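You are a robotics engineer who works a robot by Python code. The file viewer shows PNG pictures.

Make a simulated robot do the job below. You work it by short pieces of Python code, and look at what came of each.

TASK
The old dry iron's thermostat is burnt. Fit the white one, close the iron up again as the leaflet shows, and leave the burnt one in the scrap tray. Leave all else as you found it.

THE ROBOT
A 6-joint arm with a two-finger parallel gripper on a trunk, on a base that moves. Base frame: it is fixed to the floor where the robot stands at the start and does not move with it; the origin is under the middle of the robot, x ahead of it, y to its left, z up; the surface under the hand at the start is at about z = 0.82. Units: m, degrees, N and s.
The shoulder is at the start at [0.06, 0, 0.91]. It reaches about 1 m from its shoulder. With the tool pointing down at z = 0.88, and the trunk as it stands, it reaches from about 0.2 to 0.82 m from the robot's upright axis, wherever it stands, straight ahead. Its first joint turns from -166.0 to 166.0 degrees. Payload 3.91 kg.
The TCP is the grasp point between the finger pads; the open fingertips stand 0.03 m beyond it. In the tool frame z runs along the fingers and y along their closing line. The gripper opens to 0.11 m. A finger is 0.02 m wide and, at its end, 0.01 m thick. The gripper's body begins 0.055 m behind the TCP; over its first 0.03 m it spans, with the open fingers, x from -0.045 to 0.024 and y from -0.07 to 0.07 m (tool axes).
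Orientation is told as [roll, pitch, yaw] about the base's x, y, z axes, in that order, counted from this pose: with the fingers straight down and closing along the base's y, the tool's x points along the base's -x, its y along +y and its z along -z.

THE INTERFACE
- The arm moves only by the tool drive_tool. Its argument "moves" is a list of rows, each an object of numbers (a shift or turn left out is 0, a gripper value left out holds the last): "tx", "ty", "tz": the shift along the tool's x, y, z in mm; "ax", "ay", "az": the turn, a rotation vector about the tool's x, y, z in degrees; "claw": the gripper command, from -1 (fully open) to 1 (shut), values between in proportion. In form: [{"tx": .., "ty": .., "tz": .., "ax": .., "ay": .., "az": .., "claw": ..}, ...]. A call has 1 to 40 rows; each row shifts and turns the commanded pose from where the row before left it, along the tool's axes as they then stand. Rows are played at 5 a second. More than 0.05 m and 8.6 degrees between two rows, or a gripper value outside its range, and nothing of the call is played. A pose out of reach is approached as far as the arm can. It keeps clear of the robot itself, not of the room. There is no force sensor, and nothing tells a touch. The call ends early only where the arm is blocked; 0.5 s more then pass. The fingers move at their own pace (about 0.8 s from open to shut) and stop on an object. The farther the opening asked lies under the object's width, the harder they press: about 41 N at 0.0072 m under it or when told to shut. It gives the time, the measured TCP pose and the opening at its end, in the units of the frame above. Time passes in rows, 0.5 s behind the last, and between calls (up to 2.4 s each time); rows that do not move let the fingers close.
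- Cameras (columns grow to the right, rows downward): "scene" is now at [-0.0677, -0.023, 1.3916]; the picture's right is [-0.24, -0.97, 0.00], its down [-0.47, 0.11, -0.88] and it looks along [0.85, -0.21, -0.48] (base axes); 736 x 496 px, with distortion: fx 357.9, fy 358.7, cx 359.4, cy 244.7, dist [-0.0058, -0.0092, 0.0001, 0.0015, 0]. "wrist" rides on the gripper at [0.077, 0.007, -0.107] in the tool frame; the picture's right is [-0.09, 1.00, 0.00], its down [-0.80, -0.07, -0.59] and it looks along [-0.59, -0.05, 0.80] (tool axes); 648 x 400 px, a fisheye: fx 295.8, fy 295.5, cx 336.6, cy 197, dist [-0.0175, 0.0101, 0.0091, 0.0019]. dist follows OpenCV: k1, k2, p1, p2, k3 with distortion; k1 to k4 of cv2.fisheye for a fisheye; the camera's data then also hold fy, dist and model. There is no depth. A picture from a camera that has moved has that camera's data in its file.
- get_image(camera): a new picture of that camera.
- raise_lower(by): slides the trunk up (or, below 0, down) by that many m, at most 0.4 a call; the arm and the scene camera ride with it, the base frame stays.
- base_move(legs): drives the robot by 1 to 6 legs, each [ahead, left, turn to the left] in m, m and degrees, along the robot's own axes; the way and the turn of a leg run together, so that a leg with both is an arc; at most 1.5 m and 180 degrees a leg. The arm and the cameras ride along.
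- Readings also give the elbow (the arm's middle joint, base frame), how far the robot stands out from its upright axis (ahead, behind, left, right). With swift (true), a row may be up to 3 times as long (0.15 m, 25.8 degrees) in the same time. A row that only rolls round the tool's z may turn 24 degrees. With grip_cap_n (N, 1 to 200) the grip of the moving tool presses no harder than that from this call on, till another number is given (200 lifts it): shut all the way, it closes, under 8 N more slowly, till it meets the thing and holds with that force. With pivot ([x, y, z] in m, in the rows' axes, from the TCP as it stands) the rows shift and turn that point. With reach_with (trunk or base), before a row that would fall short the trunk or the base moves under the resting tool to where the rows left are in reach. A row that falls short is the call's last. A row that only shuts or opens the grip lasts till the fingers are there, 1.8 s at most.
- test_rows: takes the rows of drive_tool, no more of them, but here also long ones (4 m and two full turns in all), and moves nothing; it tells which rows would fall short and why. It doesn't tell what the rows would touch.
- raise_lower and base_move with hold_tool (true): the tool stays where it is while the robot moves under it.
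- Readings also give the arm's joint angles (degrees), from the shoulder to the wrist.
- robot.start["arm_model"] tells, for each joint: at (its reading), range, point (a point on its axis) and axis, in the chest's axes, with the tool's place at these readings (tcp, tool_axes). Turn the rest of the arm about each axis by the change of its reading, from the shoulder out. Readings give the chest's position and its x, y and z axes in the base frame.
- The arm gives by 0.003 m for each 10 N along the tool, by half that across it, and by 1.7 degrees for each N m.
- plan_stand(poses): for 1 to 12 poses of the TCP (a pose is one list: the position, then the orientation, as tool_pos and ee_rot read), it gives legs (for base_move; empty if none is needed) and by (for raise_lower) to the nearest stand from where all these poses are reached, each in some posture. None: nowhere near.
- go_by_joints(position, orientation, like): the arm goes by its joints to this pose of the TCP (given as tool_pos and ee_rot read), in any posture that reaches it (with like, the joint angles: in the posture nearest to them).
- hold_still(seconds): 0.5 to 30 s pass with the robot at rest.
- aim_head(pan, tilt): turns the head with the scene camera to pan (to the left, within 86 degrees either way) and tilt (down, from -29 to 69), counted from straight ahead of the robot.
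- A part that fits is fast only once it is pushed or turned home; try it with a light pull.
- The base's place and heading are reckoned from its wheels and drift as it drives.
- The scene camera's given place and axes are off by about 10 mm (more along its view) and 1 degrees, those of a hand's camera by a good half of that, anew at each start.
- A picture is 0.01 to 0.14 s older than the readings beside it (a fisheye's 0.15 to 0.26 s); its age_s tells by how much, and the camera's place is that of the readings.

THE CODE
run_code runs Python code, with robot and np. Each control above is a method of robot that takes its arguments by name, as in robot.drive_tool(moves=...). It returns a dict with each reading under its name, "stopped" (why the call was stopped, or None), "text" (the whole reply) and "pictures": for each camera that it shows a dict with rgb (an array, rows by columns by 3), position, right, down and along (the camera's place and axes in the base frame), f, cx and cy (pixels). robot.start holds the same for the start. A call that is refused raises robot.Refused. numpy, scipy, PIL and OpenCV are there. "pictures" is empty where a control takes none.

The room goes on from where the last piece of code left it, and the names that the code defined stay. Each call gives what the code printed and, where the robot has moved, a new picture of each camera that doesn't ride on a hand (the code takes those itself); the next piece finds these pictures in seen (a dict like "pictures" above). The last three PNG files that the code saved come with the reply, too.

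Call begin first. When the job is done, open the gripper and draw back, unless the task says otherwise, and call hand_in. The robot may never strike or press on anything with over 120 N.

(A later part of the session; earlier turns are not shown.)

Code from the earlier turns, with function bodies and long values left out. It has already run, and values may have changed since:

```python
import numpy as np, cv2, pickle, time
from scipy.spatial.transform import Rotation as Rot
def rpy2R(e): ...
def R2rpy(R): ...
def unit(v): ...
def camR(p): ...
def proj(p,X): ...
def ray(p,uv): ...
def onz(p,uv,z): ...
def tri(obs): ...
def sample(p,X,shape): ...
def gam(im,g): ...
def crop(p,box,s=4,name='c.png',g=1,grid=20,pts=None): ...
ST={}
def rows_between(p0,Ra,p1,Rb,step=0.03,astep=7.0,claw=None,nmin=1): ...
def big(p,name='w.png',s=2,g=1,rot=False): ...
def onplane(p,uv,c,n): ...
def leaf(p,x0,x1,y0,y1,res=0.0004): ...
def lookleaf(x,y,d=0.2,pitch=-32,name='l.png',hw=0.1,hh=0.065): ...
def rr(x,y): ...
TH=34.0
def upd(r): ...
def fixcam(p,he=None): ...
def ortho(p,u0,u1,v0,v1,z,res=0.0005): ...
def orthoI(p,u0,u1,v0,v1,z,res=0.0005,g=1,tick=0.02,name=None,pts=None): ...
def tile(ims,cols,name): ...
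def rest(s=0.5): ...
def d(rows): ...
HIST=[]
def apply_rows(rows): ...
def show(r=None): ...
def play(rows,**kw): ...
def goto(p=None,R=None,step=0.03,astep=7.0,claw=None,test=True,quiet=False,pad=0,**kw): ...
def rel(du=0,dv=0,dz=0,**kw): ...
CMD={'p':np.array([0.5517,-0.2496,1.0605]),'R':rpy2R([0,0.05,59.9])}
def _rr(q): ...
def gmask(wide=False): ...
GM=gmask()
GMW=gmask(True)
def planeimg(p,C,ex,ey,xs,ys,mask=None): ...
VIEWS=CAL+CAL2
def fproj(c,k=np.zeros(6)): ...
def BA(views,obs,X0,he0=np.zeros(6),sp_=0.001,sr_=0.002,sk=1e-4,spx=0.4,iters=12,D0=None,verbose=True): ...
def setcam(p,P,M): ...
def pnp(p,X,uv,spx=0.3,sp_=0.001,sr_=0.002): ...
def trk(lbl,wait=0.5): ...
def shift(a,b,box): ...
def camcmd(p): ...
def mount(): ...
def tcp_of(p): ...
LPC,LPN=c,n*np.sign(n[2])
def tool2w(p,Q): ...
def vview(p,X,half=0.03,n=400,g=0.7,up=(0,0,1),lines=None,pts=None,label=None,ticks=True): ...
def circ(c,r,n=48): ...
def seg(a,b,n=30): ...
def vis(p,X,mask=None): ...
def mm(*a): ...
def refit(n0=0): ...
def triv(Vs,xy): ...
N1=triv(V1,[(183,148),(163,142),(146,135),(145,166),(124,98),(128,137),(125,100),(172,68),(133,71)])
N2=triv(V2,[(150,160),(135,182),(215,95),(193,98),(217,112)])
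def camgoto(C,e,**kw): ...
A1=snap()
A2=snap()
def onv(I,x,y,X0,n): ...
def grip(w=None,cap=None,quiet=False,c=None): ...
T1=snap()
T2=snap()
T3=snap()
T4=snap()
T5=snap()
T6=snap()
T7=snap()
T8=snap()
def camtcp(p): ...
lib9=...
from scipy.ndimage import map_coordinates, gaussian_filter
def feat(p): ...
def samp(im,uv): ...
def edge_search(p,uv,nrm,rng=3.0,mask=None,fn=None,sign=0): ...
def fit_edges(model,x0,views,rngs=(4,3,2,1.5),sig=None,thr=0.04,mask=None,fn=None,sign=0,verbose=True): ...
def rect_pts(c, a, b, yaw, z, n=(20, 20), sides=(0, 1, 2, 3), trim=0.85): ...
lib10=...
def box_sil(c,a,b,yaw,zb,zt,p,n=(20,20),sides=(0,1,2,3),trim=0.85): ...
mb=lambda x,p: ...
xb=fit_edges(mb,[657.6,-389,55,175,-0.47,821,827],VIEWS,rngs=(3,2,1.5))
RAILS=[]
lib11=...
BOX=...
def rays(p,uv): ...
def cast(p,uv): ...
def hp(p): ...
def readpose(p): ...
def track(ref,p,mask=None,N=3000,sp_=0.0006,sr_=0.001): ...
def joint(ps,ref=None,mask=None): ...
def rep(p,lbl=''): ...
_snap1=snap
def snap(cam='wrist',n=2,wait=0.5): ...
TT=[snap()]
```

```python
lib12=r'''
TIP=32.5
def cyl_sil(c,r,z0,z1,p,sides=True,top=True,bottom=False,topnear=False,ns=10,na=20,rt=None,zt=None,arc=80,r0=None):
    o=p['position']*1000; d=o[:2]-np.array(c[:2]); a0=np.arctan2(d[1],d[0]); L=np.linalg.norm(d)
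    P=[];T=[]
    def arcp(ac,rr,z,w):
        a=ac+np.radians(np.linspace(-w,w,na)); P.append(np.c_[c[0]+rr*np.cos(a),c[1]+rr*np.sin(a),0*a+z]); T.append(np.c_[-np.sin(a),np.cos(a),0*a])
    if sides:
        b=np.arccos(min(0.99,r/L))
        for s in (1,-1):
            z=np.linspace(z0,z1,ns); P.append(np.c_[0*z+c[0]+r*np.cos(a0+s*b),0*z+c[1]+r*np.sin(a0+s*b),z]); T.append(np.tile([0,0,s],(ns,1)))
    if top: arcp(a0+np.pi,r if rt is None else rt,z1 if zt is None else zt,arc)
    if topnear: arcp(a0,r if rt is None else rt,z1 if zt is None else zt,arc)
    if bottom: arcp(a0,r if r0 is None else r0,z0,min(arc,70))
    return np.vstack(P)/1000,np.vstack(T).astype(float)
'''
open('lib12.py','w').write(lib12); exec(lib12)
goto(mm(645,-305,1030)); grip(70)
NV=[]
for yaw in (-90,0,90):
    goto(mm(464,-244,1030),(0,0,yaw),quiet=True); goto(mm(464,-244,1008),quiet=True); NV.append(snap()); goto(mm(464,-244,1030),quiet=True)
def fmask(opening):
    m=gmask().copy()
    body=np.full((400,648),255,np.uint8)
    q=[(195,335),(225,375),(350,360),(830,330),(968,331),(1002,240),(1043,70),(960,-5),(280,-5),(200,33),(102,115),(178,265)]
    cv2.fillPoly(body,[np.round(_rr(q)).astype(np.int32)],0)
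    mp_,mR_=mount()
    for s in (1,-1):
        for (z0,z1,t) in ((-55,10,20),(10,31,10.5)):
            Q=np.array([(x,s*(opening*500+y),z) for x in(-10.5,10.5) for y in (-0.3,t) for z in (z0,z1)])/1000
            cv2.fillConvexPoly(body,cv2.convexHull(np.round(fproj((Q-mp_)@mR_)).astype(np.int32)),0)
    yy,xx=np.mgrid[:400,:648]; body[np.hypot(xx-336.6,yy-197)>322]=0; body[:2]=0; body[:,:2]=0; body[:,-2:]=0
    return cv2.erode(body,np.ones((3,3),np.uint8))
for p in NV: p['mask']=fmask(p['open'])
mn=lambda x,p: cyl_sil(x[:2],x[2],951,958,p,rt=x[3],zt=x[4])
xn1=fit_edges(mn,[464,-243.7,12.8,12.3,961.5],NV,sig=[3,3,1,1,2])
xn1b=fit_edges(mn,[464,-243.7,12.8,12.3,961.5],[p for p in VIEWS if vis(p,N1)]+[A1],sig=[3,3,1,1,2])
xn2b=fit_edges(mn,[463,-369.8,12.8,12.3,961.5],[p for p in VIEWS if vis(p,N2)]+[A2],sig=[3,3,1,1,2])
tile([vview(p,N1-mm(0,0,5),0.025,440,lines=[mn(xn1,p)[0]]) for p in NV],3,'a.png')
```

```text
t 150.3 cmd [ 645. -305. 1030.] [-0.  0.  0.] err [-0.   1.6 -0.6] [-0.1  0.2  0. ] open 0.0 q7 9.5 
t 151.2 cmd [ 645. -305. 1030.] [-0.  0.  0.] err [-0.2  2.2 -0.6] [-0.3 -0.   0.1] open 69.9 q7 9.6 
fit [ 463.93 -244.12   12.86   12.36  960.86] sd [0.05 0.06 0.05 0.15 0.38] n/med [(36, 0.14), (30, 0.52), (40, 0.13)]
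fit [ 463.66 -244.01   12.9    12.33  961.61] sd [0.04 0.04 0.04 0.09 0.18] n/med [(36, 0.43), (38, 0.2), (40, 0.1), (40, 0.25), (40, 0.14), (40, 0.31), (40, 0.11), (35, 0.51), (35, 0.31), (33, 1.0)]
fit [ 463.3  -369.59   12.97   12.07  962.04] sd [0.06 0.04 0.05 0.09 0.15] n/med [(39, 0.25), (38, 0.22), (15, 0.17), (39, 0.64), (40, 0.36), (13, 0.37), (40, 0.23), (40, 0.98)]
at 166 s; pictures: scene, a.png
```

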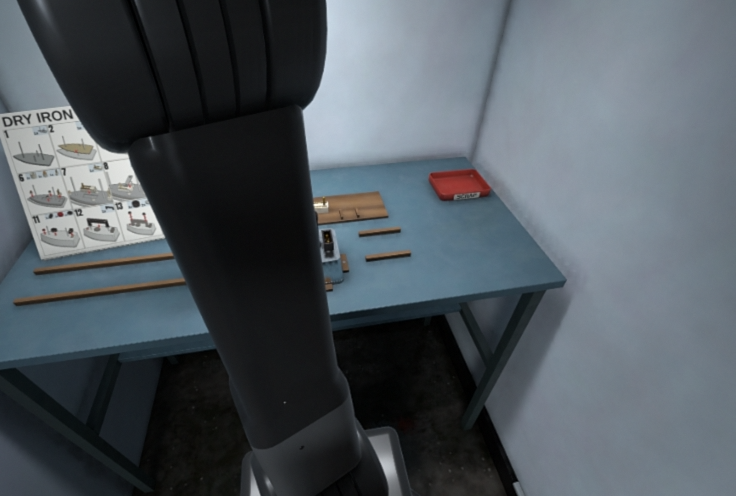

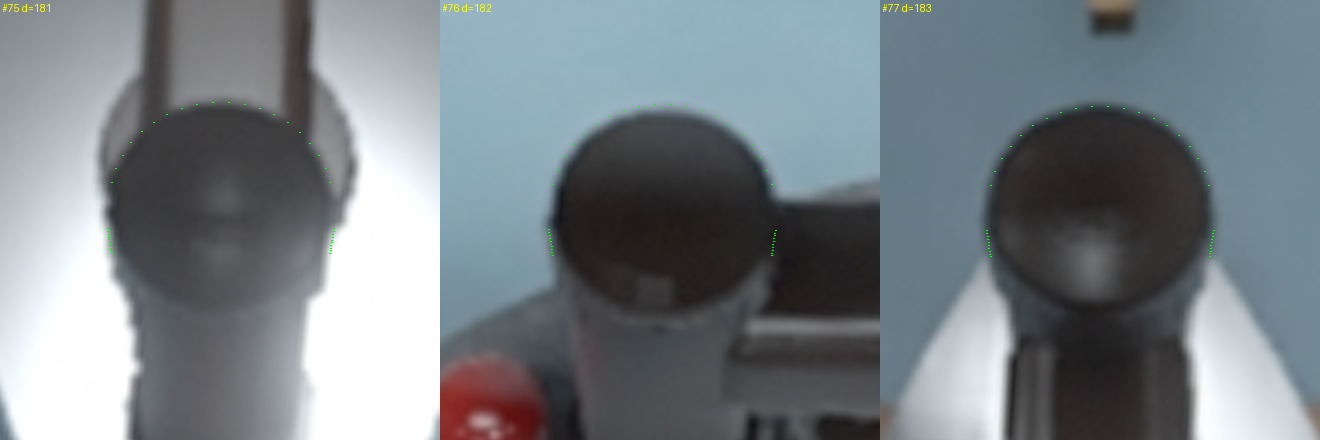

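```python
lib13=r'''
def yaw_now(): 
    return np.degrees(np.arctan2(-CMD['R'][1,0],-CMD['R'][0,0]))
def spin(deg,dz=0.0,step=15.0,quiet=False,pad=0,**kw):
    """turn about the tool axis; +deg = anticlockwise seen from above; dz mm up"""
    n=max(1,int(np.ceil(abs(deg)/step)))
    if dz==0: rows=[dict(az=-deg/n)]*n
    else:
        n=max(n,int(np.ceil(abs(deg)/8.5))); rows=[dict(az=-deg/n,tz=-dz/n)]*n
    r=play(rows+[{}]*pad,**kw)
    if not quiet: show()
    return r
def setyaw(y,quiet=True):
    """turn to a bench yaw, counted through the wrist joint (no wrap)"""
    q7=ST['r']['joint angles'][6]; q1=ST['r']['joint angles'][0]; cur=yaw_now()
    est=-q1-q7+(ST['r']['robot x, y, heading'][2]-TH); cur+=360*round((est-cur)/360)
    if abs(y-cur)>0.01: spin(y-cur,step=22,quiet=quiet)
def settle(target,ref=None,tol=0.5,axes=(1,1,1),nmax=3,mask=None,lbl=''):
    """bring the true TCP to target (m) by small corrections, judged in the pictures"""
    ps=[]
    for i in range(nmax+1):
        p=snap(n=1,wait=0.5)
        if ref is not None: track(ref,p,mask)
        else:
            ps.append(p)
            if len(ps)>1: joint(ps,mask=mask)
        T=tcp_of(p)[0]; e=(target-T)*np.array(axes)
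        if np.linalg.norm(e)*1000<tol or i==nmax: break
        goto(CMD['p']+e*(0.8 if i else 0.9),quiet=True)
    rep(p,lbl); return p
'''
open('lib13.py','w').write(lib13); exec(lib13)
S1=np.array([463.8,-244.1]); S2=np.array([462.9,-369.9])
grip(42); setyaw(-135); goto(mm(*S1,1005),(0,0,-135))
goto(mm(*S1,983),step=0.008)
p=settle(mm(*S1,983),tol=0.7)
grip(0); G1=snap(); 
for i in range(4): spin(15)
G2=snap()
def zoom(p,X=None,half=0.03,n=440,**kw):
    if X is None: T,R=tcp_of(p); X=T+R@mm(0,0,30)
    return vview(p,X,half,n,**kw)
tile([zoom(q) for q in (p,G1,G2)],3,'a.png')
```

```text
t 166.9 cmd [ 464. -244. 1030.] [ 0.  0. 90.] err [-2.2 -0.2 -2.2] [-0.  0.  0.] open 41.8 q7 -68.3 
t 170.2 cmd [ 463.8 -244.1 1005. ] [   0.    0. -135.] err [-0.7 -0.2 -0.6] [-0.3 -0.1  0.1] open 41.8 q7 156.8 
t 171.1 cmd [ 463.8 -244.1  983. ] [   0.    0. -135.] err [-0.8  1.   0.2] [-0.3 -0.1  0.1] open 41.8 q7 156.9 
 cmd [ 464.5 -244.   982.4] true [ 464.28 -244.36  982.89] d [-0.23 -0.41  0.47] rot [   0.32   -0.12 -134.93] vs read [-0.1 -0.1 -0.1] sd [0.11 0.1  0.04] open 41.8
t 173.6 cmd [ 464.5 -244.   982.4] [   0.    0. -135.] err [-1.1  1.3  0.2] [-0.3 -0.1  0.1] open 24.3 q7 156.8 
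t 174.8 cmd [ 464.5 -244.   982.4] [   0.    0. -120.] err [-1.1  1.3  0.2] [-0.2 -0.1 -0.1] open 24.3 q7 141.9 
t 175.4 cmd [ 464.5 -244.   982.4] [   0.    0. -105.] err [-1.1  1.3  0.3] [-0.1 -0.2  0.1] open 24.3 q7 126.8 
t 175.9 cmd [ 464.5 -244.   982.4] [  0.   0. -90.] err [-1.1  1.2  0.3] [-0.  -0.3 -0.3] open 24.3 q7 112.1 
t 176.4 cmd [ 464.5 -244.   982.4] [  0.   0. -75.] err [-1.   1.2  0.3] [-0.  -0.3  0.2] open 24.3 q7 96.5
at 177 s; pictures: scene, a.png
```

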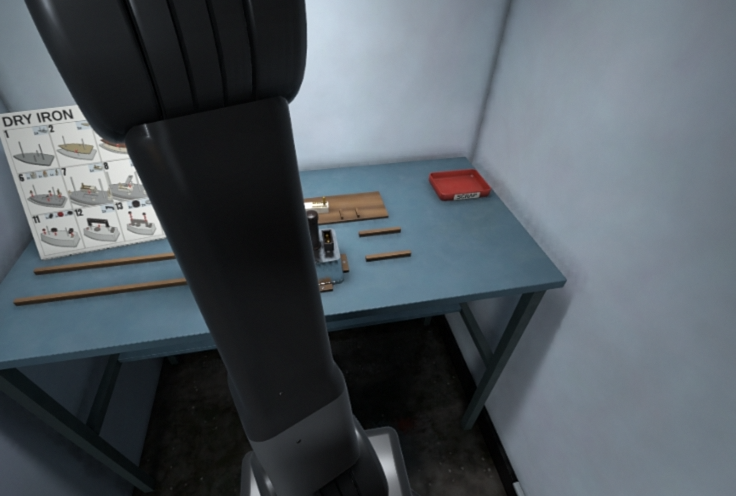

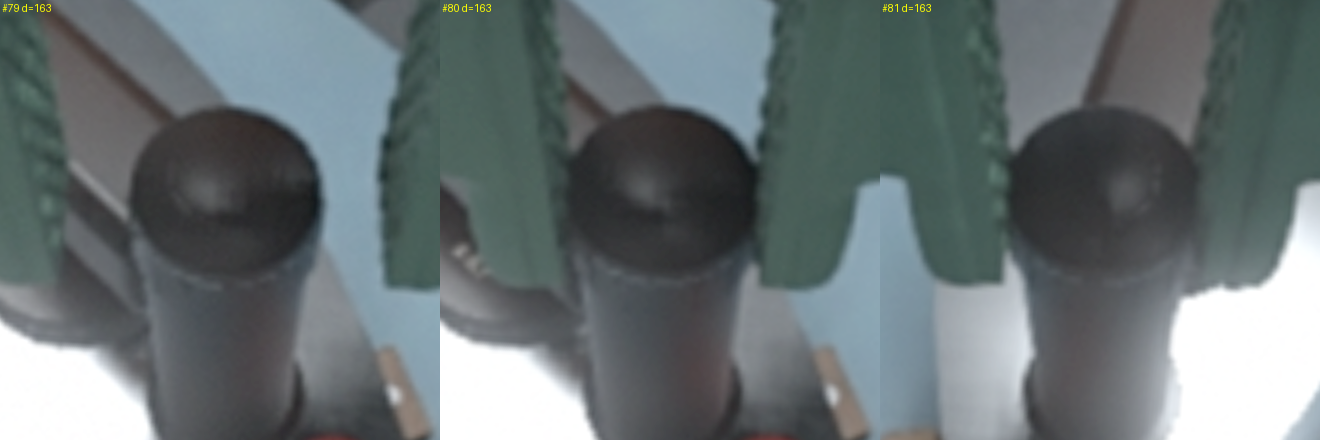

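```python
for i in range(6): spin(42.5)
G3=snap()
setcam(G1,*readpose(G1))
grip(42); G4=snap()
tile([zoom(q) for q in (G1,G3,G4)],3,'a.png')
```

```text
t 177.9 cmd [ 464.5 -244.   982.4] [  0.    0.  -32.5] err [-0.9  1.1  0.4] [ 0.3 -0.3  0.1] open 24.3 q7 54.0 
t 178.8 cmd [ 464.5 -244.   982.4] [-0.  0. 10.] err [-0.9  1.2  0.5] [ 0.2  0.  -0. ] open 24.3 q7 11.3 
t 179.8 cmd [ 464.5 -244.   982.4] [-0.   0.  52.5] err [-0.8  1.3  0.6] [0.2 0.1 0.2] open 24.3 q7 -31.2 
t 180.8 cmd [ 464.5 -244.   982.4] [-0. -0. 95.] err [-0.9  1.3  0.7] [0.1 0.1 0.3] open 24.3 q7 -73.8 
t 181.8 cmd [ 464.5 -244.   982.4] [ -0.    0.  137.5] err [-1.   1.4  0.8] [-0.1  0.1  0.5] open 24.3 q7 -116.3 
t 182.8 cmd [ 464.5 -244.   982.4] [  0.   0. 180.] err [-1.1  1.3  1. ] [-0.2 -0.   0.4] open 24.3 q7 -158.7 
t 184.0 cmd [ 464.5 -244.   982.4] [  0.   0. 180.] err [-0.9  1.1 -0.5] [-0.2 -0.   0.3] open 42.4 q7 -158.5
at 185 s; pictures: scene, a.png
```

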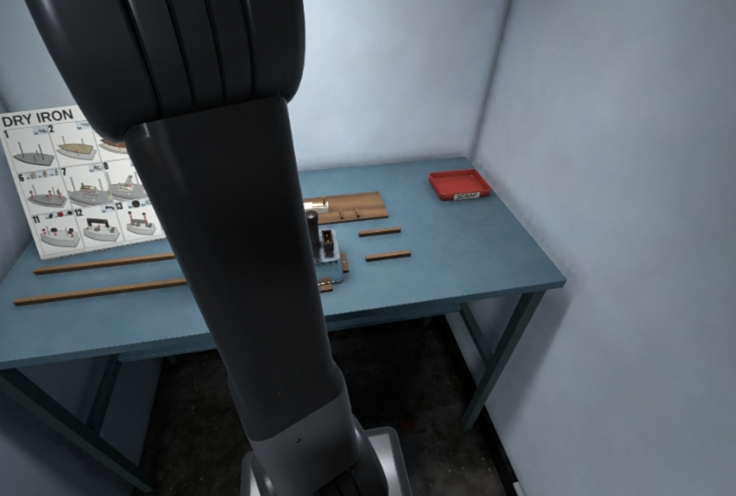

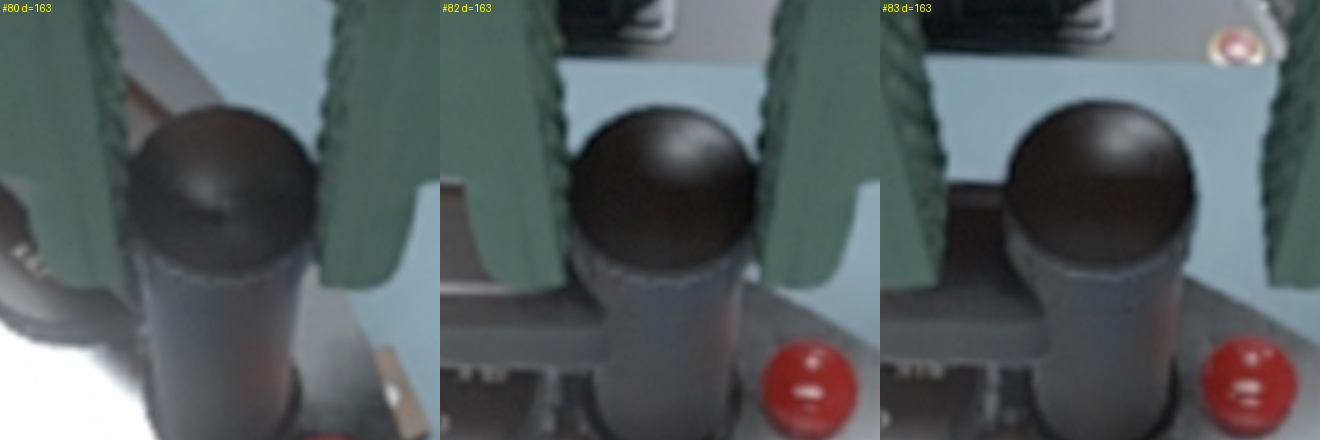

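```python
def stroke_off(S,z,y0=-135,y1=180,pre=1.8,opn=42,n=5):
    setyaw(y0); goto(mm(S[0],S[1],z),quiet=True)
    grip(0,quiet=True); a=snap(n=1); o=ST['open']
    rel(dz=pre,quiet=True); b=snap(n=1); track(a,b); zs=[ST['p'][2]]
    for i in range(n): spin((y1-y0)/n,quiet=True); zs.append(ST['p'][2])
    c=snap(n=1); rel(dz=1.0,quiet=True); d=snap(n=1); track(c,d)
    f=(tcp_of(d)[0][2]-tcp_of(c)[0][2])*1000
    print('open',round(o*1000,1),'pre follows',round((tcp_of(b)[0][2]-tcp_of(a)[0][2])*1000,2),'rise',np.round((np.array(zs)-zs[0])*1000,1),'last follows',round(f,2)); show()
    return a,d,f
a,d,f=stroke_off((464.3,-244.1),983.3)
tile([zoom(q) for q in (a,d)],3,'a.png')
```

```text
open 24.5 pre follows 0.0 rise [0.  0.1 0.3 1.  1.2 1.3] last follows -0.01
t 199.1 cmd [ 464.3 -244.1  986.1] [  0.   0. 180.] err [-0.7  0.6 -2.5] [ 0.1 -0.1  0.2] open 24.5 q7 -158.6
at 199 s; pictures: scene, a.png
```

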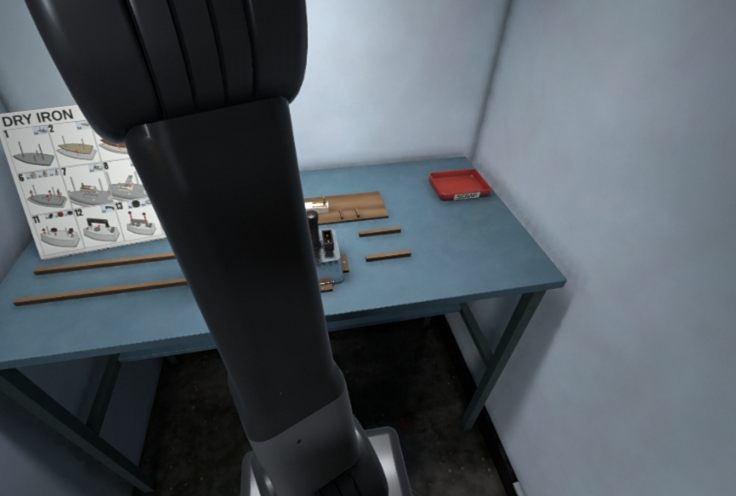

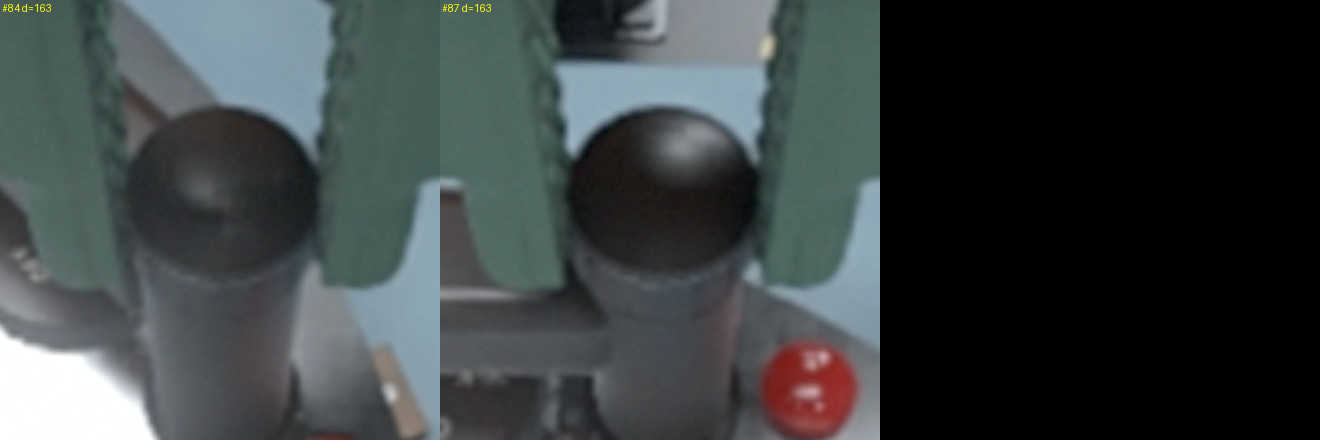

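```python
z=983.3
for k in range(3):
    rel(dz=-2,quiet=True); grip(42,quiet=True); z+=0.9
    a,d,f=stroke_off((464.3,-244.1),z)
    if f>0.2 or (ST['p'][2]-CMD['p'][2])>-0.0008: break
print(k,z)
tile([zoom(q) for q in (a,d)],3,'a.png')
```

```text
open 24.6 pre follows -0.02 rise [0.  0.2 0.9 1.  0.7 0.9] last follows -0.01
t 215.0 cmd [ 464.3 -244.1  987. ] [  0.   0. 180.] err [ 0.1  0.1 -1.7] [-0.1 -0.2  0.2] open 24.6 q7 -158.5 
open 24.8 pre follows 0.04 rise [0.  0.2 0.3 0.5 1.5 1.7] last follows 0.0
t 231.0 cmd [ 464.3 -244.1  987.9] [  0.   0. 180.] err [ 0.7 -0.5 -1.5] [ 0.2 -0.2  0. ] open 24.8 q7 -158.5 
open 24.4 pre follows 0.04 rise [0.  0.1 0.3 1.8 1.7 1.6] last follows 0.51
t 247.1 cmd [ 464.3 -244.1  988.8] [  0.   0. 180.] err [-0.8  1.  -0.3] [0.  0.1 0. ] open 24.4 q7 -158.3 
2 985.9999999999999
at 247 s; pictures: scene, a.png
```

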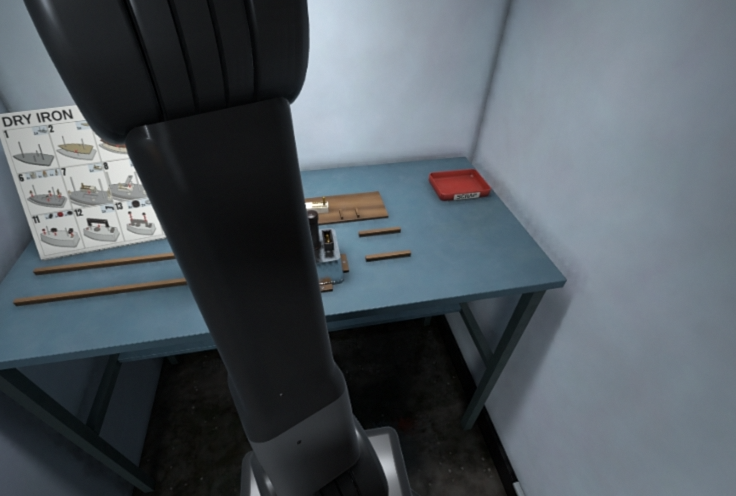

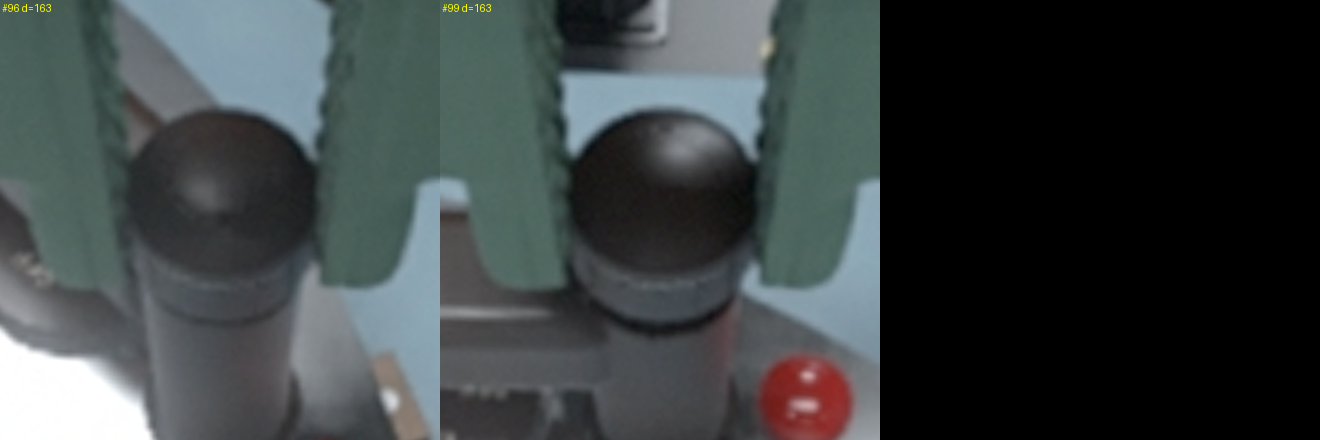

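```python
HN1=d
rel(dz=3); rel(dz=4); e1=snap(); rel(dz=15,step=0.005); e2=snap(); 
setyaw(90); e3=snap(); setyaw(0); e4=snap(); setyaw(-90); e5=snap()
tile([vview(q,mm(*S1,955),0.022,440) for q in (e1,e2,e3,e4,e5)],3,'a.png')
```

```text
t 247.5 cmd [ 464.3 -244.1  991.8] [  0.   0. 180.] err [-2.2 -1.3 -0.4] [ 0.1  0.1 -0. ] open 24.4 q7 -158.4 
t 248.0 cmd [ 464.3 -244.1  995.8] [  0.   0. 180.] err [-0.3  0.3 -0.5] [ 0.1  0.1 -0. ] open 24.4 q7 -158.4 
t 249.5 cmd [ 464.3 -244.1 1010.8] [  0.   0. 180.] err [-0.7  0.5 -0.3] [ 0.1  0.1 -0. ] open 24.4 q7 -158.3
at 256 s; pictures: scene, a.png
```

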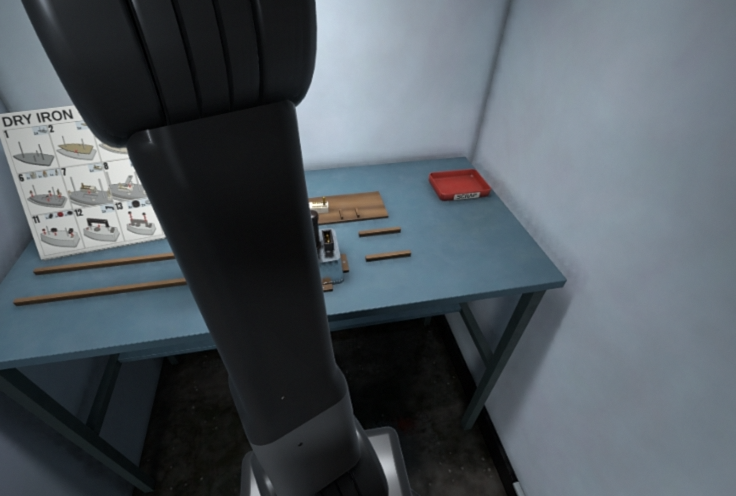

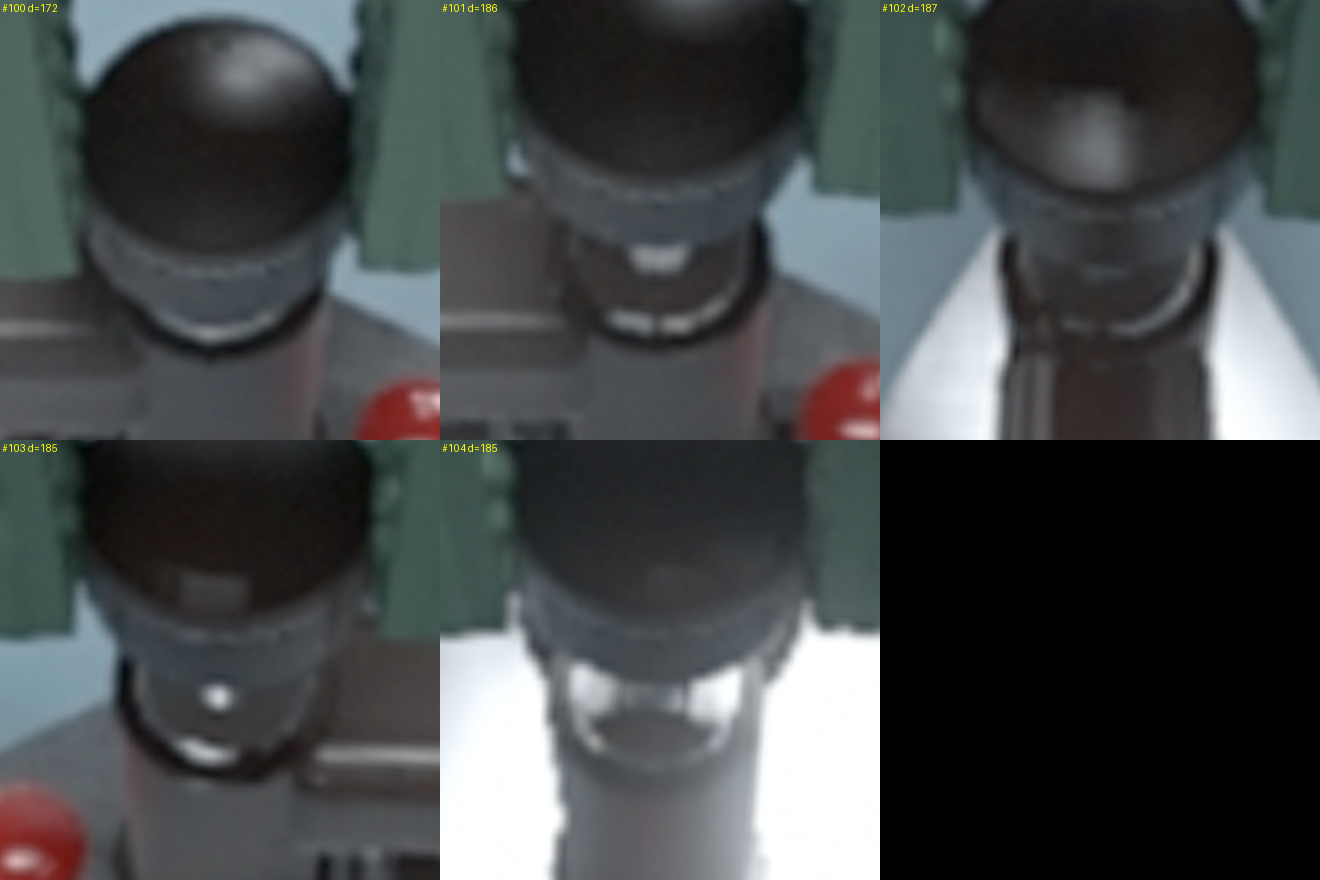

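```python
PN1=np.array([635.,-305.])
setyaw(0); goto(mm(464,-244,1020),(0,0,0)); goto(mm(*PN1,1020)); goto(mm(*PN1,875)); goto(mm(*PN1,861),step=0.005); goto(mm(*PN1,858),step=0.002)
K1=snap(); grip(40); K1b=snap(); rel(dz=25,step=0.01); K1c=snap()
goto(mm(*PN1,1020)); grip(70); goto(mm(*S1,1020))
SV=[]
for yaw in (-90,0,90,180):
    setyaw(yaw); goto(mm(*S1,998),(0,0,yaw),quiet=True); SV.append(snap()); goto(mm(*S1,1010),quiet=True)
tile([zoom(q) for q in (K1,K1b,K1c)],3,'a.png')
tile([vview(q,mm(*S1,951),0.018,500) for q in SV],2,'b.png')
```

```text
t 257.7 cmd [ 464. -244. 1020.] [-0.  0.  0.] err [-1.9 -1.5 -0.3] [-0.2 -0.1  0.2] open 24.4 q7 21.4 
t 259.6 cmd [ 635. -305. 1020.] [-0.  0.  0.] err [-0.4  1.2  1.4] [-0.2 -0.   0.2] open 24.4 q7 9.5 
t 261.6 cmd [ 635. -305.  875.] [-0.  0.  0.] err [ 0.7 -0.8  0.7] [-0.2 -0.   0.2] open 24.4 q7 9.4 
t 262.7 cmd [ 635. -305.  861.] [-0.  0.  0.] err [-0.7  0.9  0.4] [-0.2 -0.   0.2] open 24.4 q7 9.6 
t 263.2 cmd [ 635. -305.  858.] [-0.  0.  0.] err [-0.8  0.8  3.4] [-0.1 -0.2  0.2] open 24.4 q7 9.5 
t 264.6 cmd [ 635. -305.  858.] [-0.  0.  0.] err [-2.2  2.1  0.5] [ 0.  -0.1  0.3] open 40.2 q7 9.5 
t 266.2 cmd [ 635. -305.  883.] [-0.  0.  0.] err [-0.8  2.2  0.1] [-0.1 -0.1  0.3] open 40.2 q7 9.5 
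t 268.1 cmd [ 635. -305. 1020.] [-0.  0.  0.] err [-0.2 -0.3  0.2] [-0.1 -0.1  0.3] open 40.2 q7 9.3 
t 268.8 cmd [ 635. -305. 1020.] [-0.  0.  0.] err [-1.  -0.9 -2.6] [-0.1 -0.   0.3] open 70.0 q7 9.3 
t 270.8 cmd [ 463.8 -244.1 1020. ] [-0.  0.  0.] err [-2.   1.7  0. ] [-0.1 -0.1  0.3] open 70.0 q7 21.8
at 284 s; pictures: scene, a.png, b.png
```

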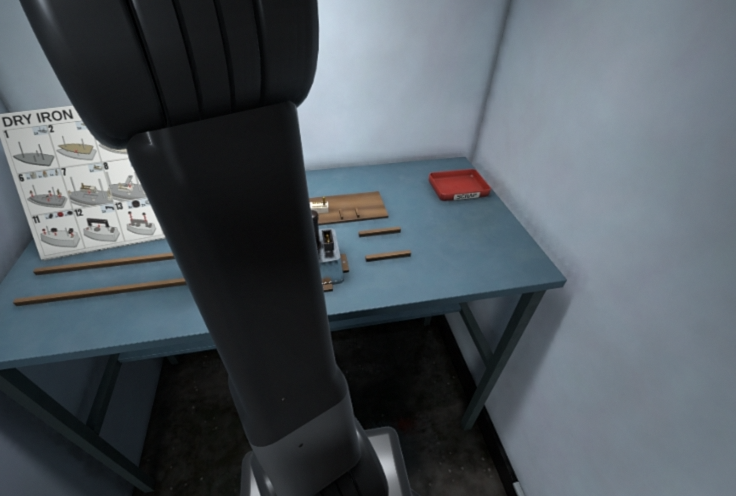

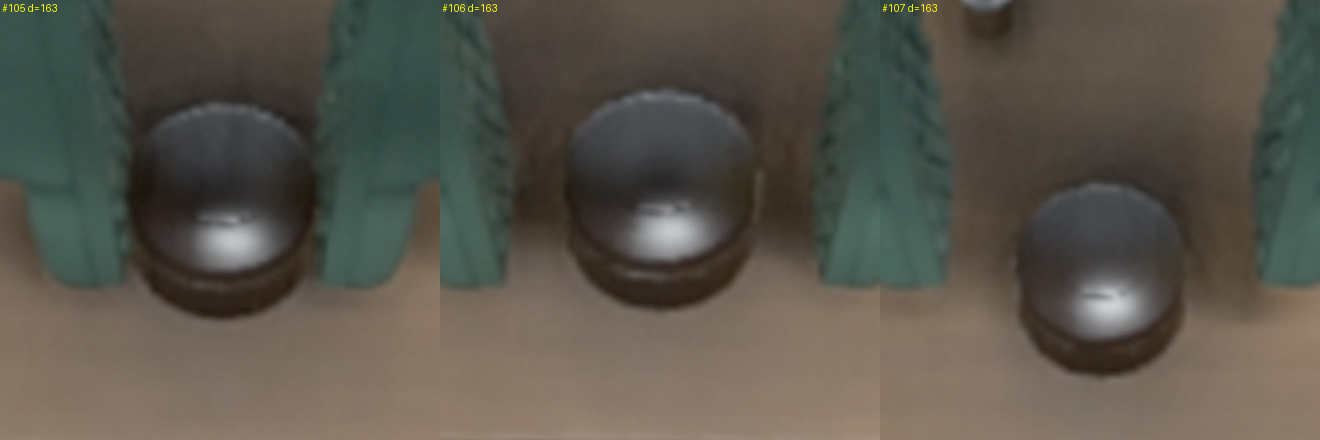

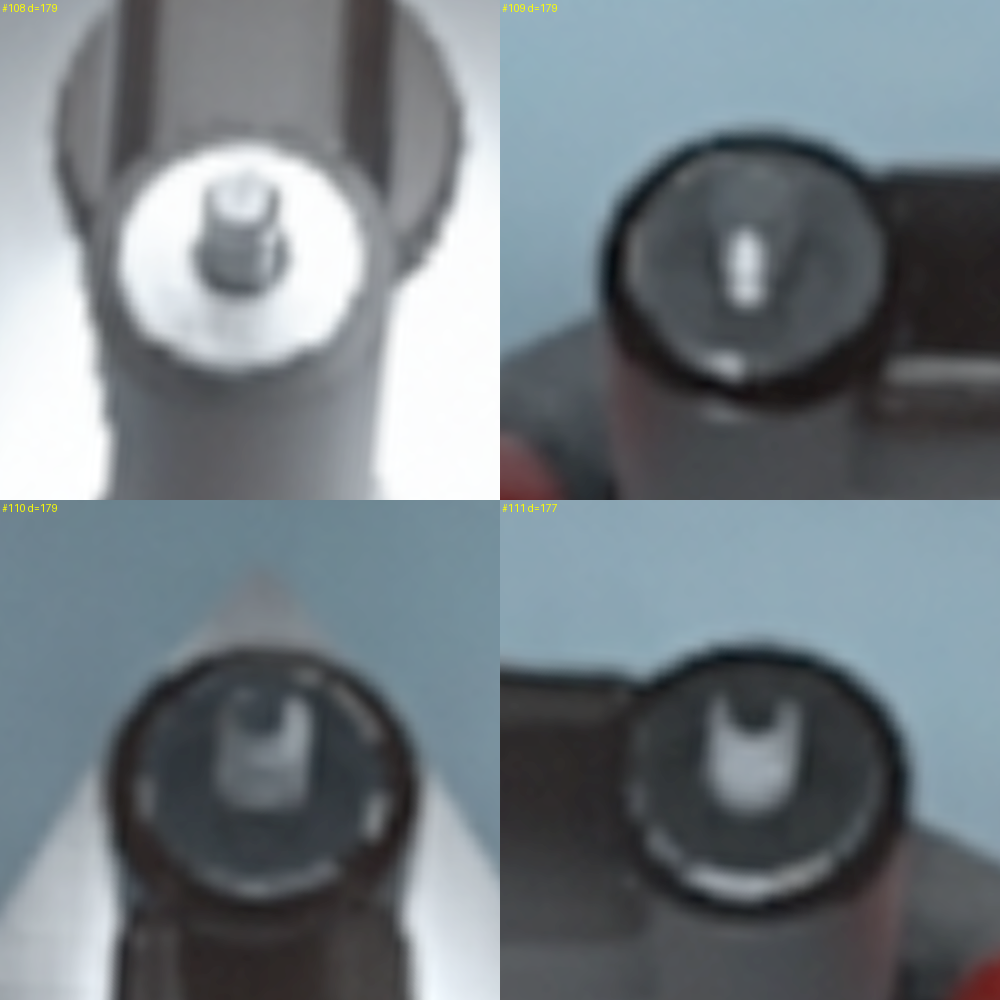

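```python
BOX['nut1']=(mm(620,-320,819),mm(650,-290,840),False)
setyaw(0); goto(mm(*S2,1010),(0,0,0)); 
NV2=[]
for yaw in (90,0,-90):
    setyaw(yaw); goto(mm(*S2,1006),(0,0,yaw),quiet=True); q=snap(); q['mask']=fmask(q['open']); NV2.append(q); goto(mm(*S2,1012),quiet=True)
xn2=fit_edges(mn,[463,-369.8,12.86,12.3,961.3],NV2,sig=[3,3,.2,.2,2])
grip(42); setyaw(-150); goto(mm(*S2,983),step=0.008)
p=settle(mm(*xn2[:2],982.5),tol=0.7)
tile([zoom(p)]+[vview(p,mm(*S2,955),0.025,440,lines=[mn(xn2,p)[0]]) for p in NV2],4,'a.png')
```

```text
t 287.9 cmd [ 462.9 -369.9 1010. ] [ 0.  0. -0.] err [-0.9  2.1  1.1] [-0.   0.   0.4] open 70.0 q7 4.2 
fit [ 463.19 -370.42   12.64   12.28  961.95] sd [0.05 0.07 0.06 0.12 0.29] n/med [(37, 0.11), (34, 0.28), (35, 0.37)]
t 298.1 cmd [ 462.9 -369.9 1012. ] [  0.   0. -90.] err [-0.3 -0.8 -0.3] [-0.1  0.3 -0. ] open 42.4 q7 94.4 
t 300.4 cmd [ 462.9 -369.9  983. ] [   0.    0. -150.] err [-0.2 -1.   0.9] [-0.2  0.3  0.3] open 42.4 q7 154.1 
 cmd [ 463.1 -369.1  981.7] true [ 462.76 -369.94  982.35] d [-0.34 -0.85  0.66] rot [   0.     -0.3  -149.68] vs read [ 0.3 -0.1  0.3] sd [0.16 0.12 0.08] open 42.4
at 302 s; pictures: scene, a.png
```

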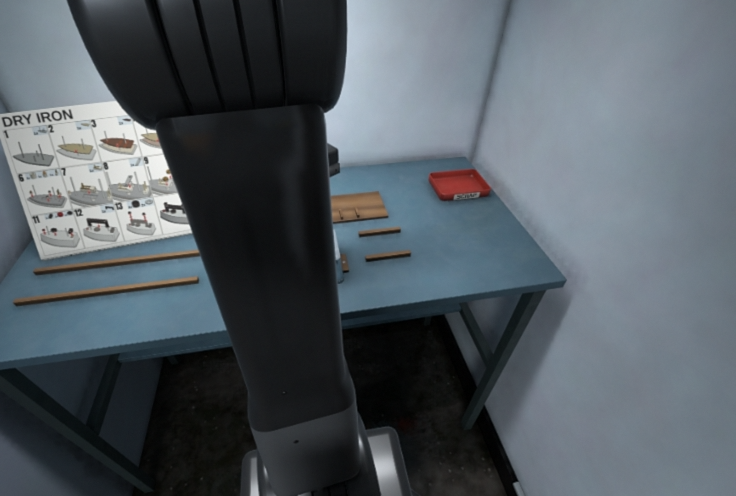

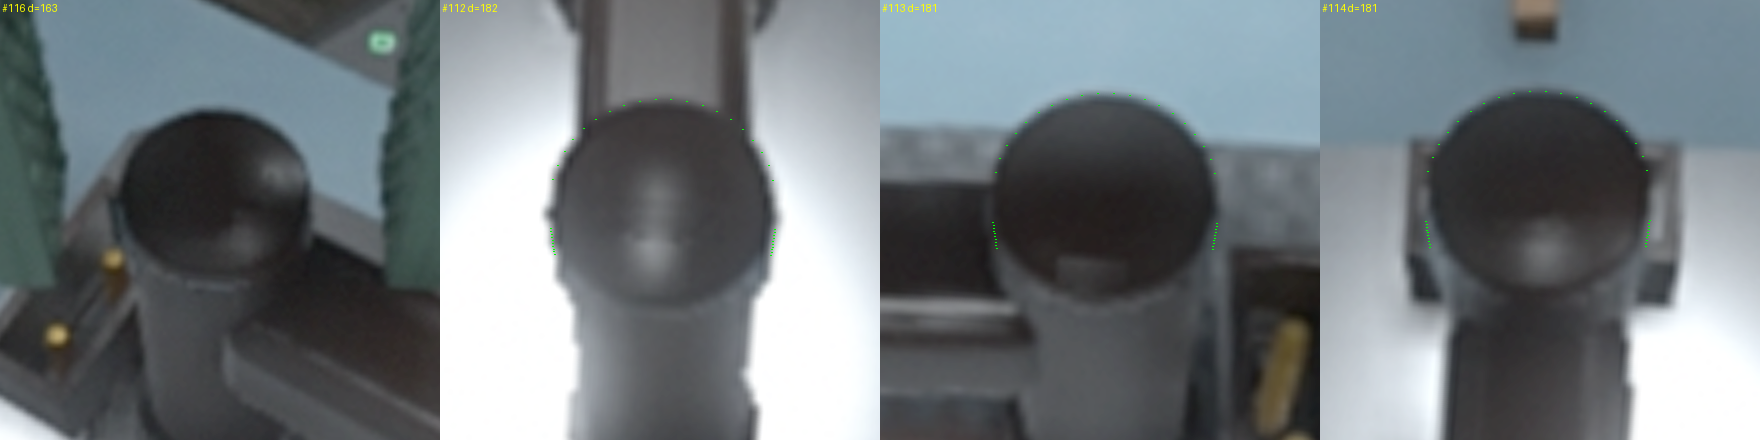

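```python
S2=np.array([463.1,-370.2])
goto(mm(*S2,982),quiet=True); grip(0)
for dgr in (1,1,1,1,2,2,2,5,15): spin(dgr)
spin(285); z=982.0
for k in range(5):
    if k: rel(dz=-2,quiet=True)
    grip(42,quiet=True); z+=0.9
    a,d,f=stroke_off(S2,z,y0=-150,y1=165)
    if f>0.25: break
print(k,z)
tile([zoom(q) for q in (a,d)],3,'a.png')
```

```text
t 303.5 cmd [ 463.1 -370.2  982. ] [   0.    0. -150.] err [-1.6  0.  -0.1] [-0.3  0.1  0.4] open 24.8 q7 154.3 
t 304.0 cmd [ 463.1 -370.2  982. ] [   0.    0. -149.] err [-1.6  0.  -0.1] [-0.2 -0.  -0.5] open 24.8 q7 154.0 
t 304.4 cmd [ 463.1 -370.2  982. ] [   0.    0. -148.] err [-1.6  0.  -0.1] [-0.2 -0.1 -0.3] open 24.8 q7 152.8 
t 305.3 cmd [ 463.1 -370.2  982. ] [   0.    0. -147.] err [-1.6  0.  -0.1] [-0.3 -0.1  0.2] open 24.8 q7 151.5 
t 305.8 cmd [ 463.1 -370.2  982. ] [   0.    0. -146.] err [-1.6  0.  -0.1] [-0.2 -0.1  0. ] open 24.8 q7 150.7 
t 306.2 cmd [ 463.1 -370.2  982. ] [   0.    0. -144.] err [-1.6 -0.  -0.1] [-0.2 -0.2 -0.2] open 24.8 q7 148.9 
t 306.6 cmd [ 463.1 -370.2  982. ] [   0.    0. -142.] err [-1.6 -0.  -0.1] [-0.2 -0.2 -0.3] open 24.8 q7 146.9 
t 307.3 cmd [ 463.1 -370.2  982. ] [   0.    0. -140.] err [-1.6 -0.  -0.1] [-0.2 -0.3  0.1] open 24.8 q7 144.6 
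t 307.8 cmd [ 463.1 -370.2  982. ] [   0.    0. -135.] err [-1.7 -0.1 -0.1] [-0.1 -0.1 -0.3] open 24.8 q7 139.7 
t 308.3 cmd [ 463.1 -370.2  982. ] [   0.    0. -120.] err [-1.6 -0.2 -0.1] [-0.  -0.2 -0.2] open 24.8 q7 124.6 
t 312.5 cmd [ 463.1 -370.2  982. ] [  0.   0. 165.] err [-1.  -0.3  0. ] [-0.1  0.1  0.4] open 24.8 q7 -160.9 
open 24.7 pre follows -0.0 rise [0.  1.4 0.1 0.9 0.  0.6] last follows -0.0
t 327.7 cmd [ 463.1 -370.2  985.7] [  0.   0. 165.] err [-3.   0.9 -1.5] [0.1 0.4 0.6] open 24.4 q7 -161.1 
open 24.7 pre follows -0.07 rise [0.  0.2 0.3 0.5 0.5 0.7] last follows 0.01
t 344.7 cmd [ 463.1 -370.2  986.6] [  0.   0. 165.] err [-0.   0.6 -2.3] [-0.1  0.1  0.2] open 24.7 q7 -161.0 
open 24.4 pre follows -0.02 rise [0.  0.2 0.8 0.9 1.1 1.3] last follows 0.03
t 360.8 cmd [ 463.1 -370.2  987.5] [  0.   0. 165.] err [-0.6 -0.4 -3.1] [-0.  -0.1  0.5] open 24.4 q7 -161.2 
open 24.8 pre follows 0.01 rise [0.  0.1 0.1 1.6 1.6 0.7] last follows 0.54
t 377.2 cmd [ 463.1 -370.2  988.4] [  0.   0. 165.] err [-1.   0.7 -0.5] [0.  0.1 0.3] open 24.8 q7 -160.9 
3 985.5999999999999
at 377 s; pictures: scene, a.png
```

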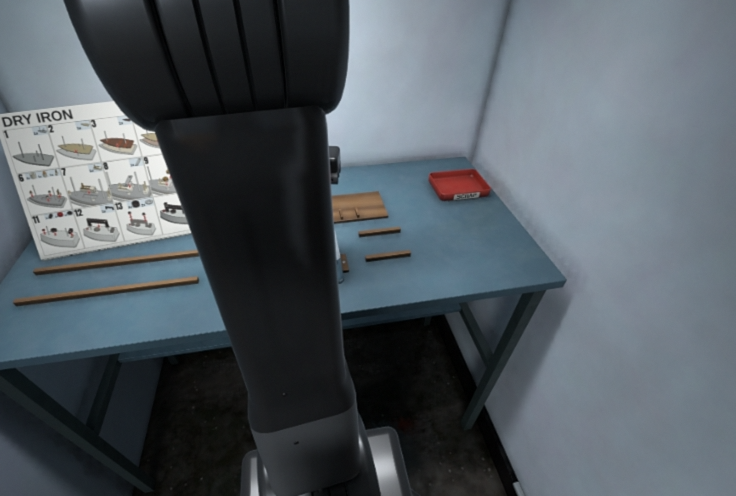

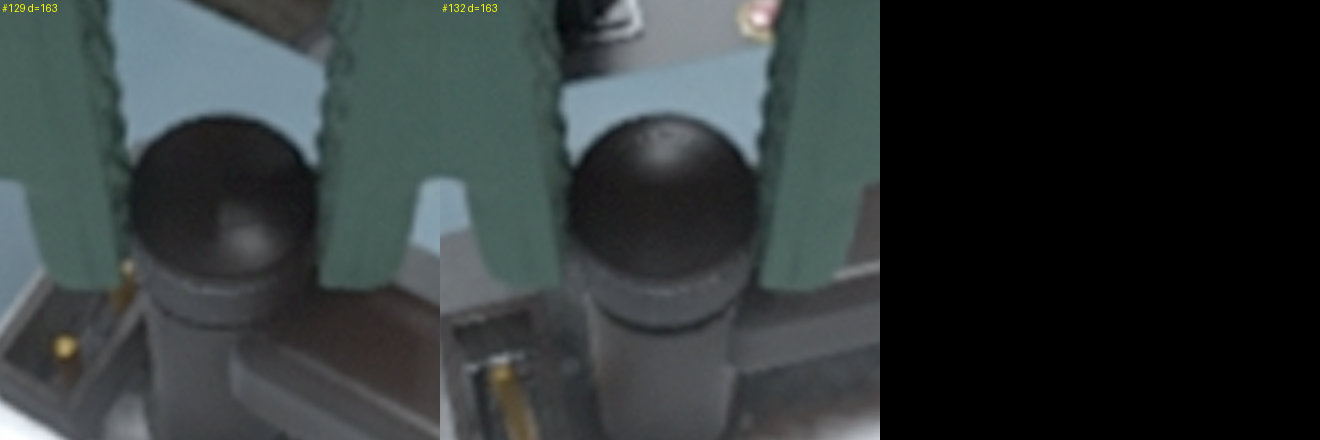

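```python
HN2=d
rel(dz=3); rel(dz=4); rel(dz=20,step=0.005); e2=snap()
PN2=np.array([682.,-528.])
setyaw(0); goto(mm(*PN2,1015),(0,0,0)); goto(mm(*PN2,875)); goto(mm(*PN2,862),step=0.005); goto(mm(*PN2,860),step=0.002)
K2=snap(); grip(40); K2b=snap(); rel(dz=25,step=0.01); K2c=snap()
BOX['nut2']=(mm(667,-543,819),mm(697,-513,840),False)
goto(mm(*PN2,1015)); grip(70); goto(mm(*S2,1015))
SV2=[]
for yaw in (90,0,-90):
    setyaw(yaw); goto(mm(*S2,996),(0,0,yaw),quiet=True); SV2.append(snap()); goto(mm(*S2,1010),quiet=True)
tile([zoom(q) for q in (e2,K2,K2c)]+[vview(q,mm(*S2,948),0.018,440) for q in SV2],3,'a.png')
```

```text
t 378.1 cmd [ 463.1 -370.2  991.4] [  0.   0. 165.] err [-0.6  0.   1.7] [0.  0.1 0.3] open 24.8 q7 -160.8 
t 378.6 cmd [ 463.1 -370.2  995.4] [  0.   0. 165.] err [-1.   0.  -0.7] [0.  0.1 0.3] open 24.8 q7 -160.8 
t 379.8 cmd [ 463.1 -370.2 1015.4] [  0.   0. 165.] err [-0.8 -0.9 -0.2] [0.  0.1 0.3] open 24.8 q7 -161.0 
t 385.1 cmd [ 682. -528. 1015.] [-0.  0.  0.] err [-0.8  1.3  1.2] [-0.1  0.1  0.4] open 24.8 q7 -11.6 
t 386.6 cmd [ 682. -528.  875.] [-0.  0.  0.] err [-1.6  2.8 -0.2] [-0.1  0.1  0.4] open 24.8 q7 -11.4 
t 387.4 cmd [ 682. -528.  862.] [-0.  0.  0.] err [-0.6  2.6  0.1] [-0.1 -0.   0.4] open 24.8 q7 -11.4 
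t 387.9 cmd [ 682. -528.  860.] [-0.  0.  0.] err [-0.6  2.6  2.1] [-0.1 -0.   0.4] open 24.8 q7 -11.5 
t 389.3 cmd [ 682. -528.  860.] [-0.  0.  0.] err [-0.2  2.8 -0.6] [-0.   0.   0.4] open 39.7 q7 -11.5 
t 390.8 cmd [ 682. -528.  885.] [-0.  0.  0.] err [-1.2  1.1  1.1] [-0.   0.   0.4] open 39.7 q7 -11.6 
t 392.7 cmd [ 682. -528. 1015.] [-0.  0.  0.] err [-1.7  2.   1.7] [-0.   0.   0.4] open 39.7 q7 -11.5 
t 393.4 cmd [ 682. -528. 1015.] [-0.  0.  0.] err [-1.6  3.3  1.2] [-0.   0.1  0.4] open 69.9 q7 -11.4 
t 395.7 cmd [ 463.1 -370.2 1015. ] [-0.  0.  0.] err [-1.   1.6  1.9] [ 0.  -0.2  0.4] open 69.9 q7 4.2
at 407 s; pictures: scene, a.png
```

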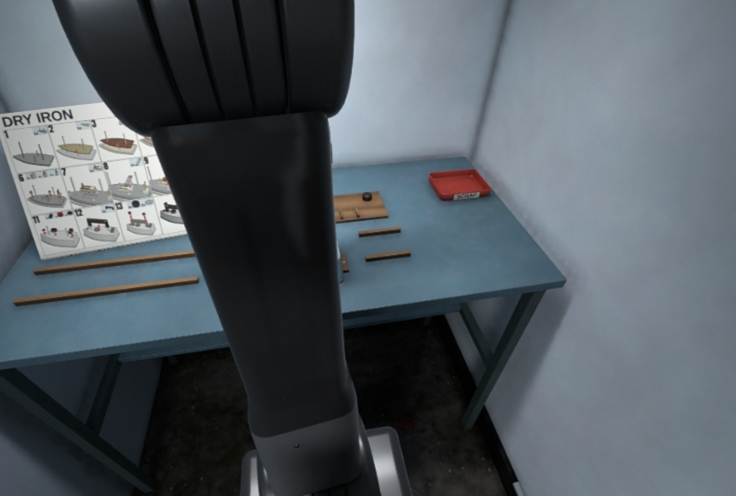

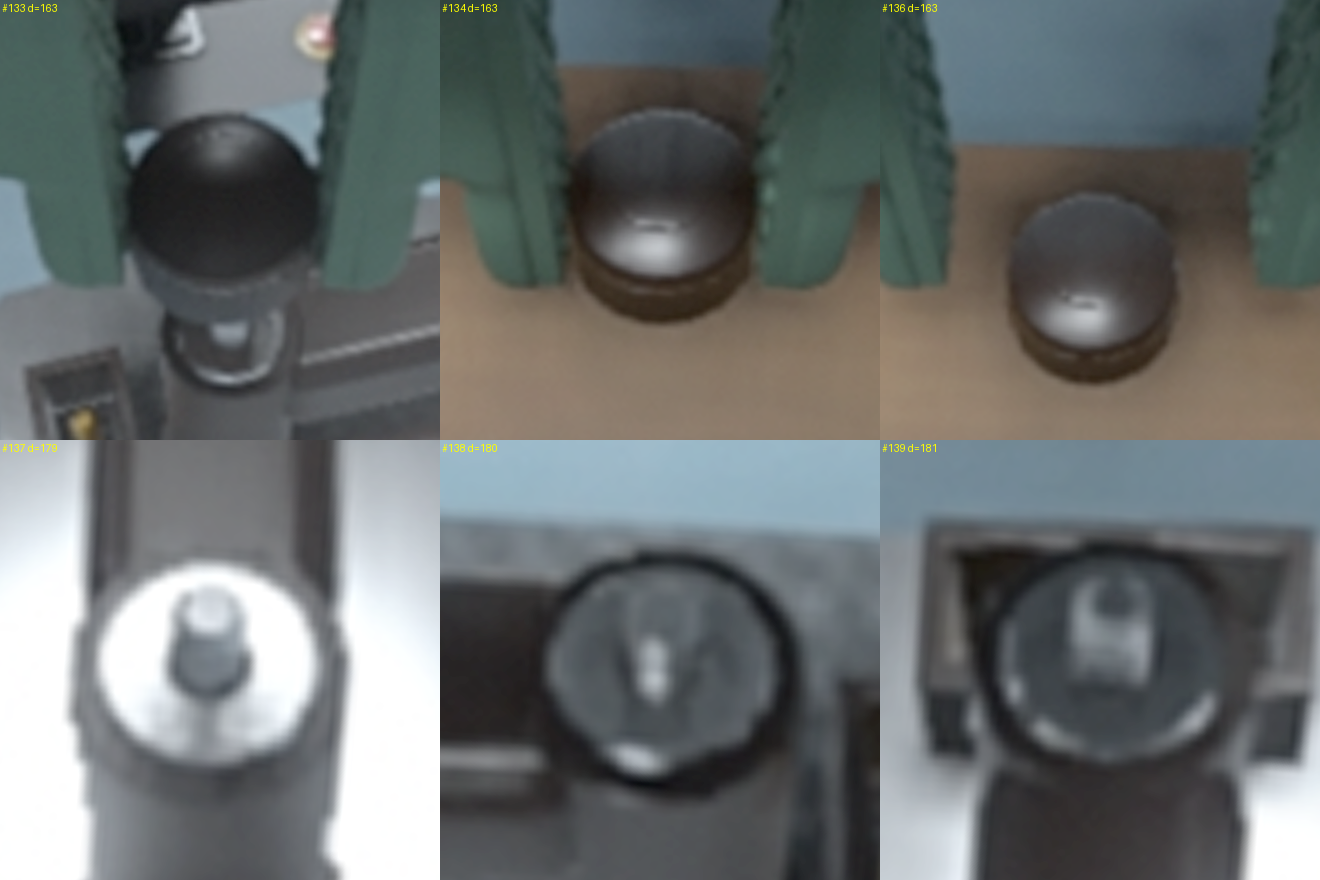

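```python
print(ST['r']['robot x, y, heading'],ST['r']['chest position'])
HIST[:]=HIST[-22:]; refit()
setyaw(90); goto(mm(463,-408,1010),(0,0,90)); goto(mm(463,-405,1000),(0,-50,90)); goto(mm(463,-402,982)); A4=snap(n=4)
X=mm(*S2,948)
zs=[seg(mm(S2[0]-16,S2[1],z),mm(S2[0]-13,S2[1],z),8) for z in range(942,960,2)]
I=vview(A4,X,(0.018,0.014),1000,lines=zs+[circ(mm(*S2,948),0.009),circ(mm(*S2,946),0.011)]); I.save('a.png')
vview(A4,X,(0.018,0.014),1000).save('b.png')
```

```text
[0.1855, -0.2787, 32.8] [0.1828, -0.2811, 0.9108]
refit n 22 rot [-0.0466  0.0677  0.2909] shift [-0.8545  0.8813  0.7   ]
t 409.6 cmd [ 463. -408. 1010.] [ 0.  0. 90.] err [ 0.9 -2.2 -0.4] [ 0.3  0.1 -0.1] open 69.9 q7 -91.3 
t 411.7 cmd [ 463. -405. 1000.] [  0. -50.  90.] err [ 1.  -1.8 -1.9] [ 0.2 -0.  -0.2] open 69.9 q7 -116.7 
t 412.5 cmd [ 463. -402.  982.] [  0. -50.  90.] err [ 0.2 -0.   0.5] [ 0.1 -0.  -0.1] open 69.9 q7 -118.3
at 413 s; pictures: scene, a.png, b.png
```

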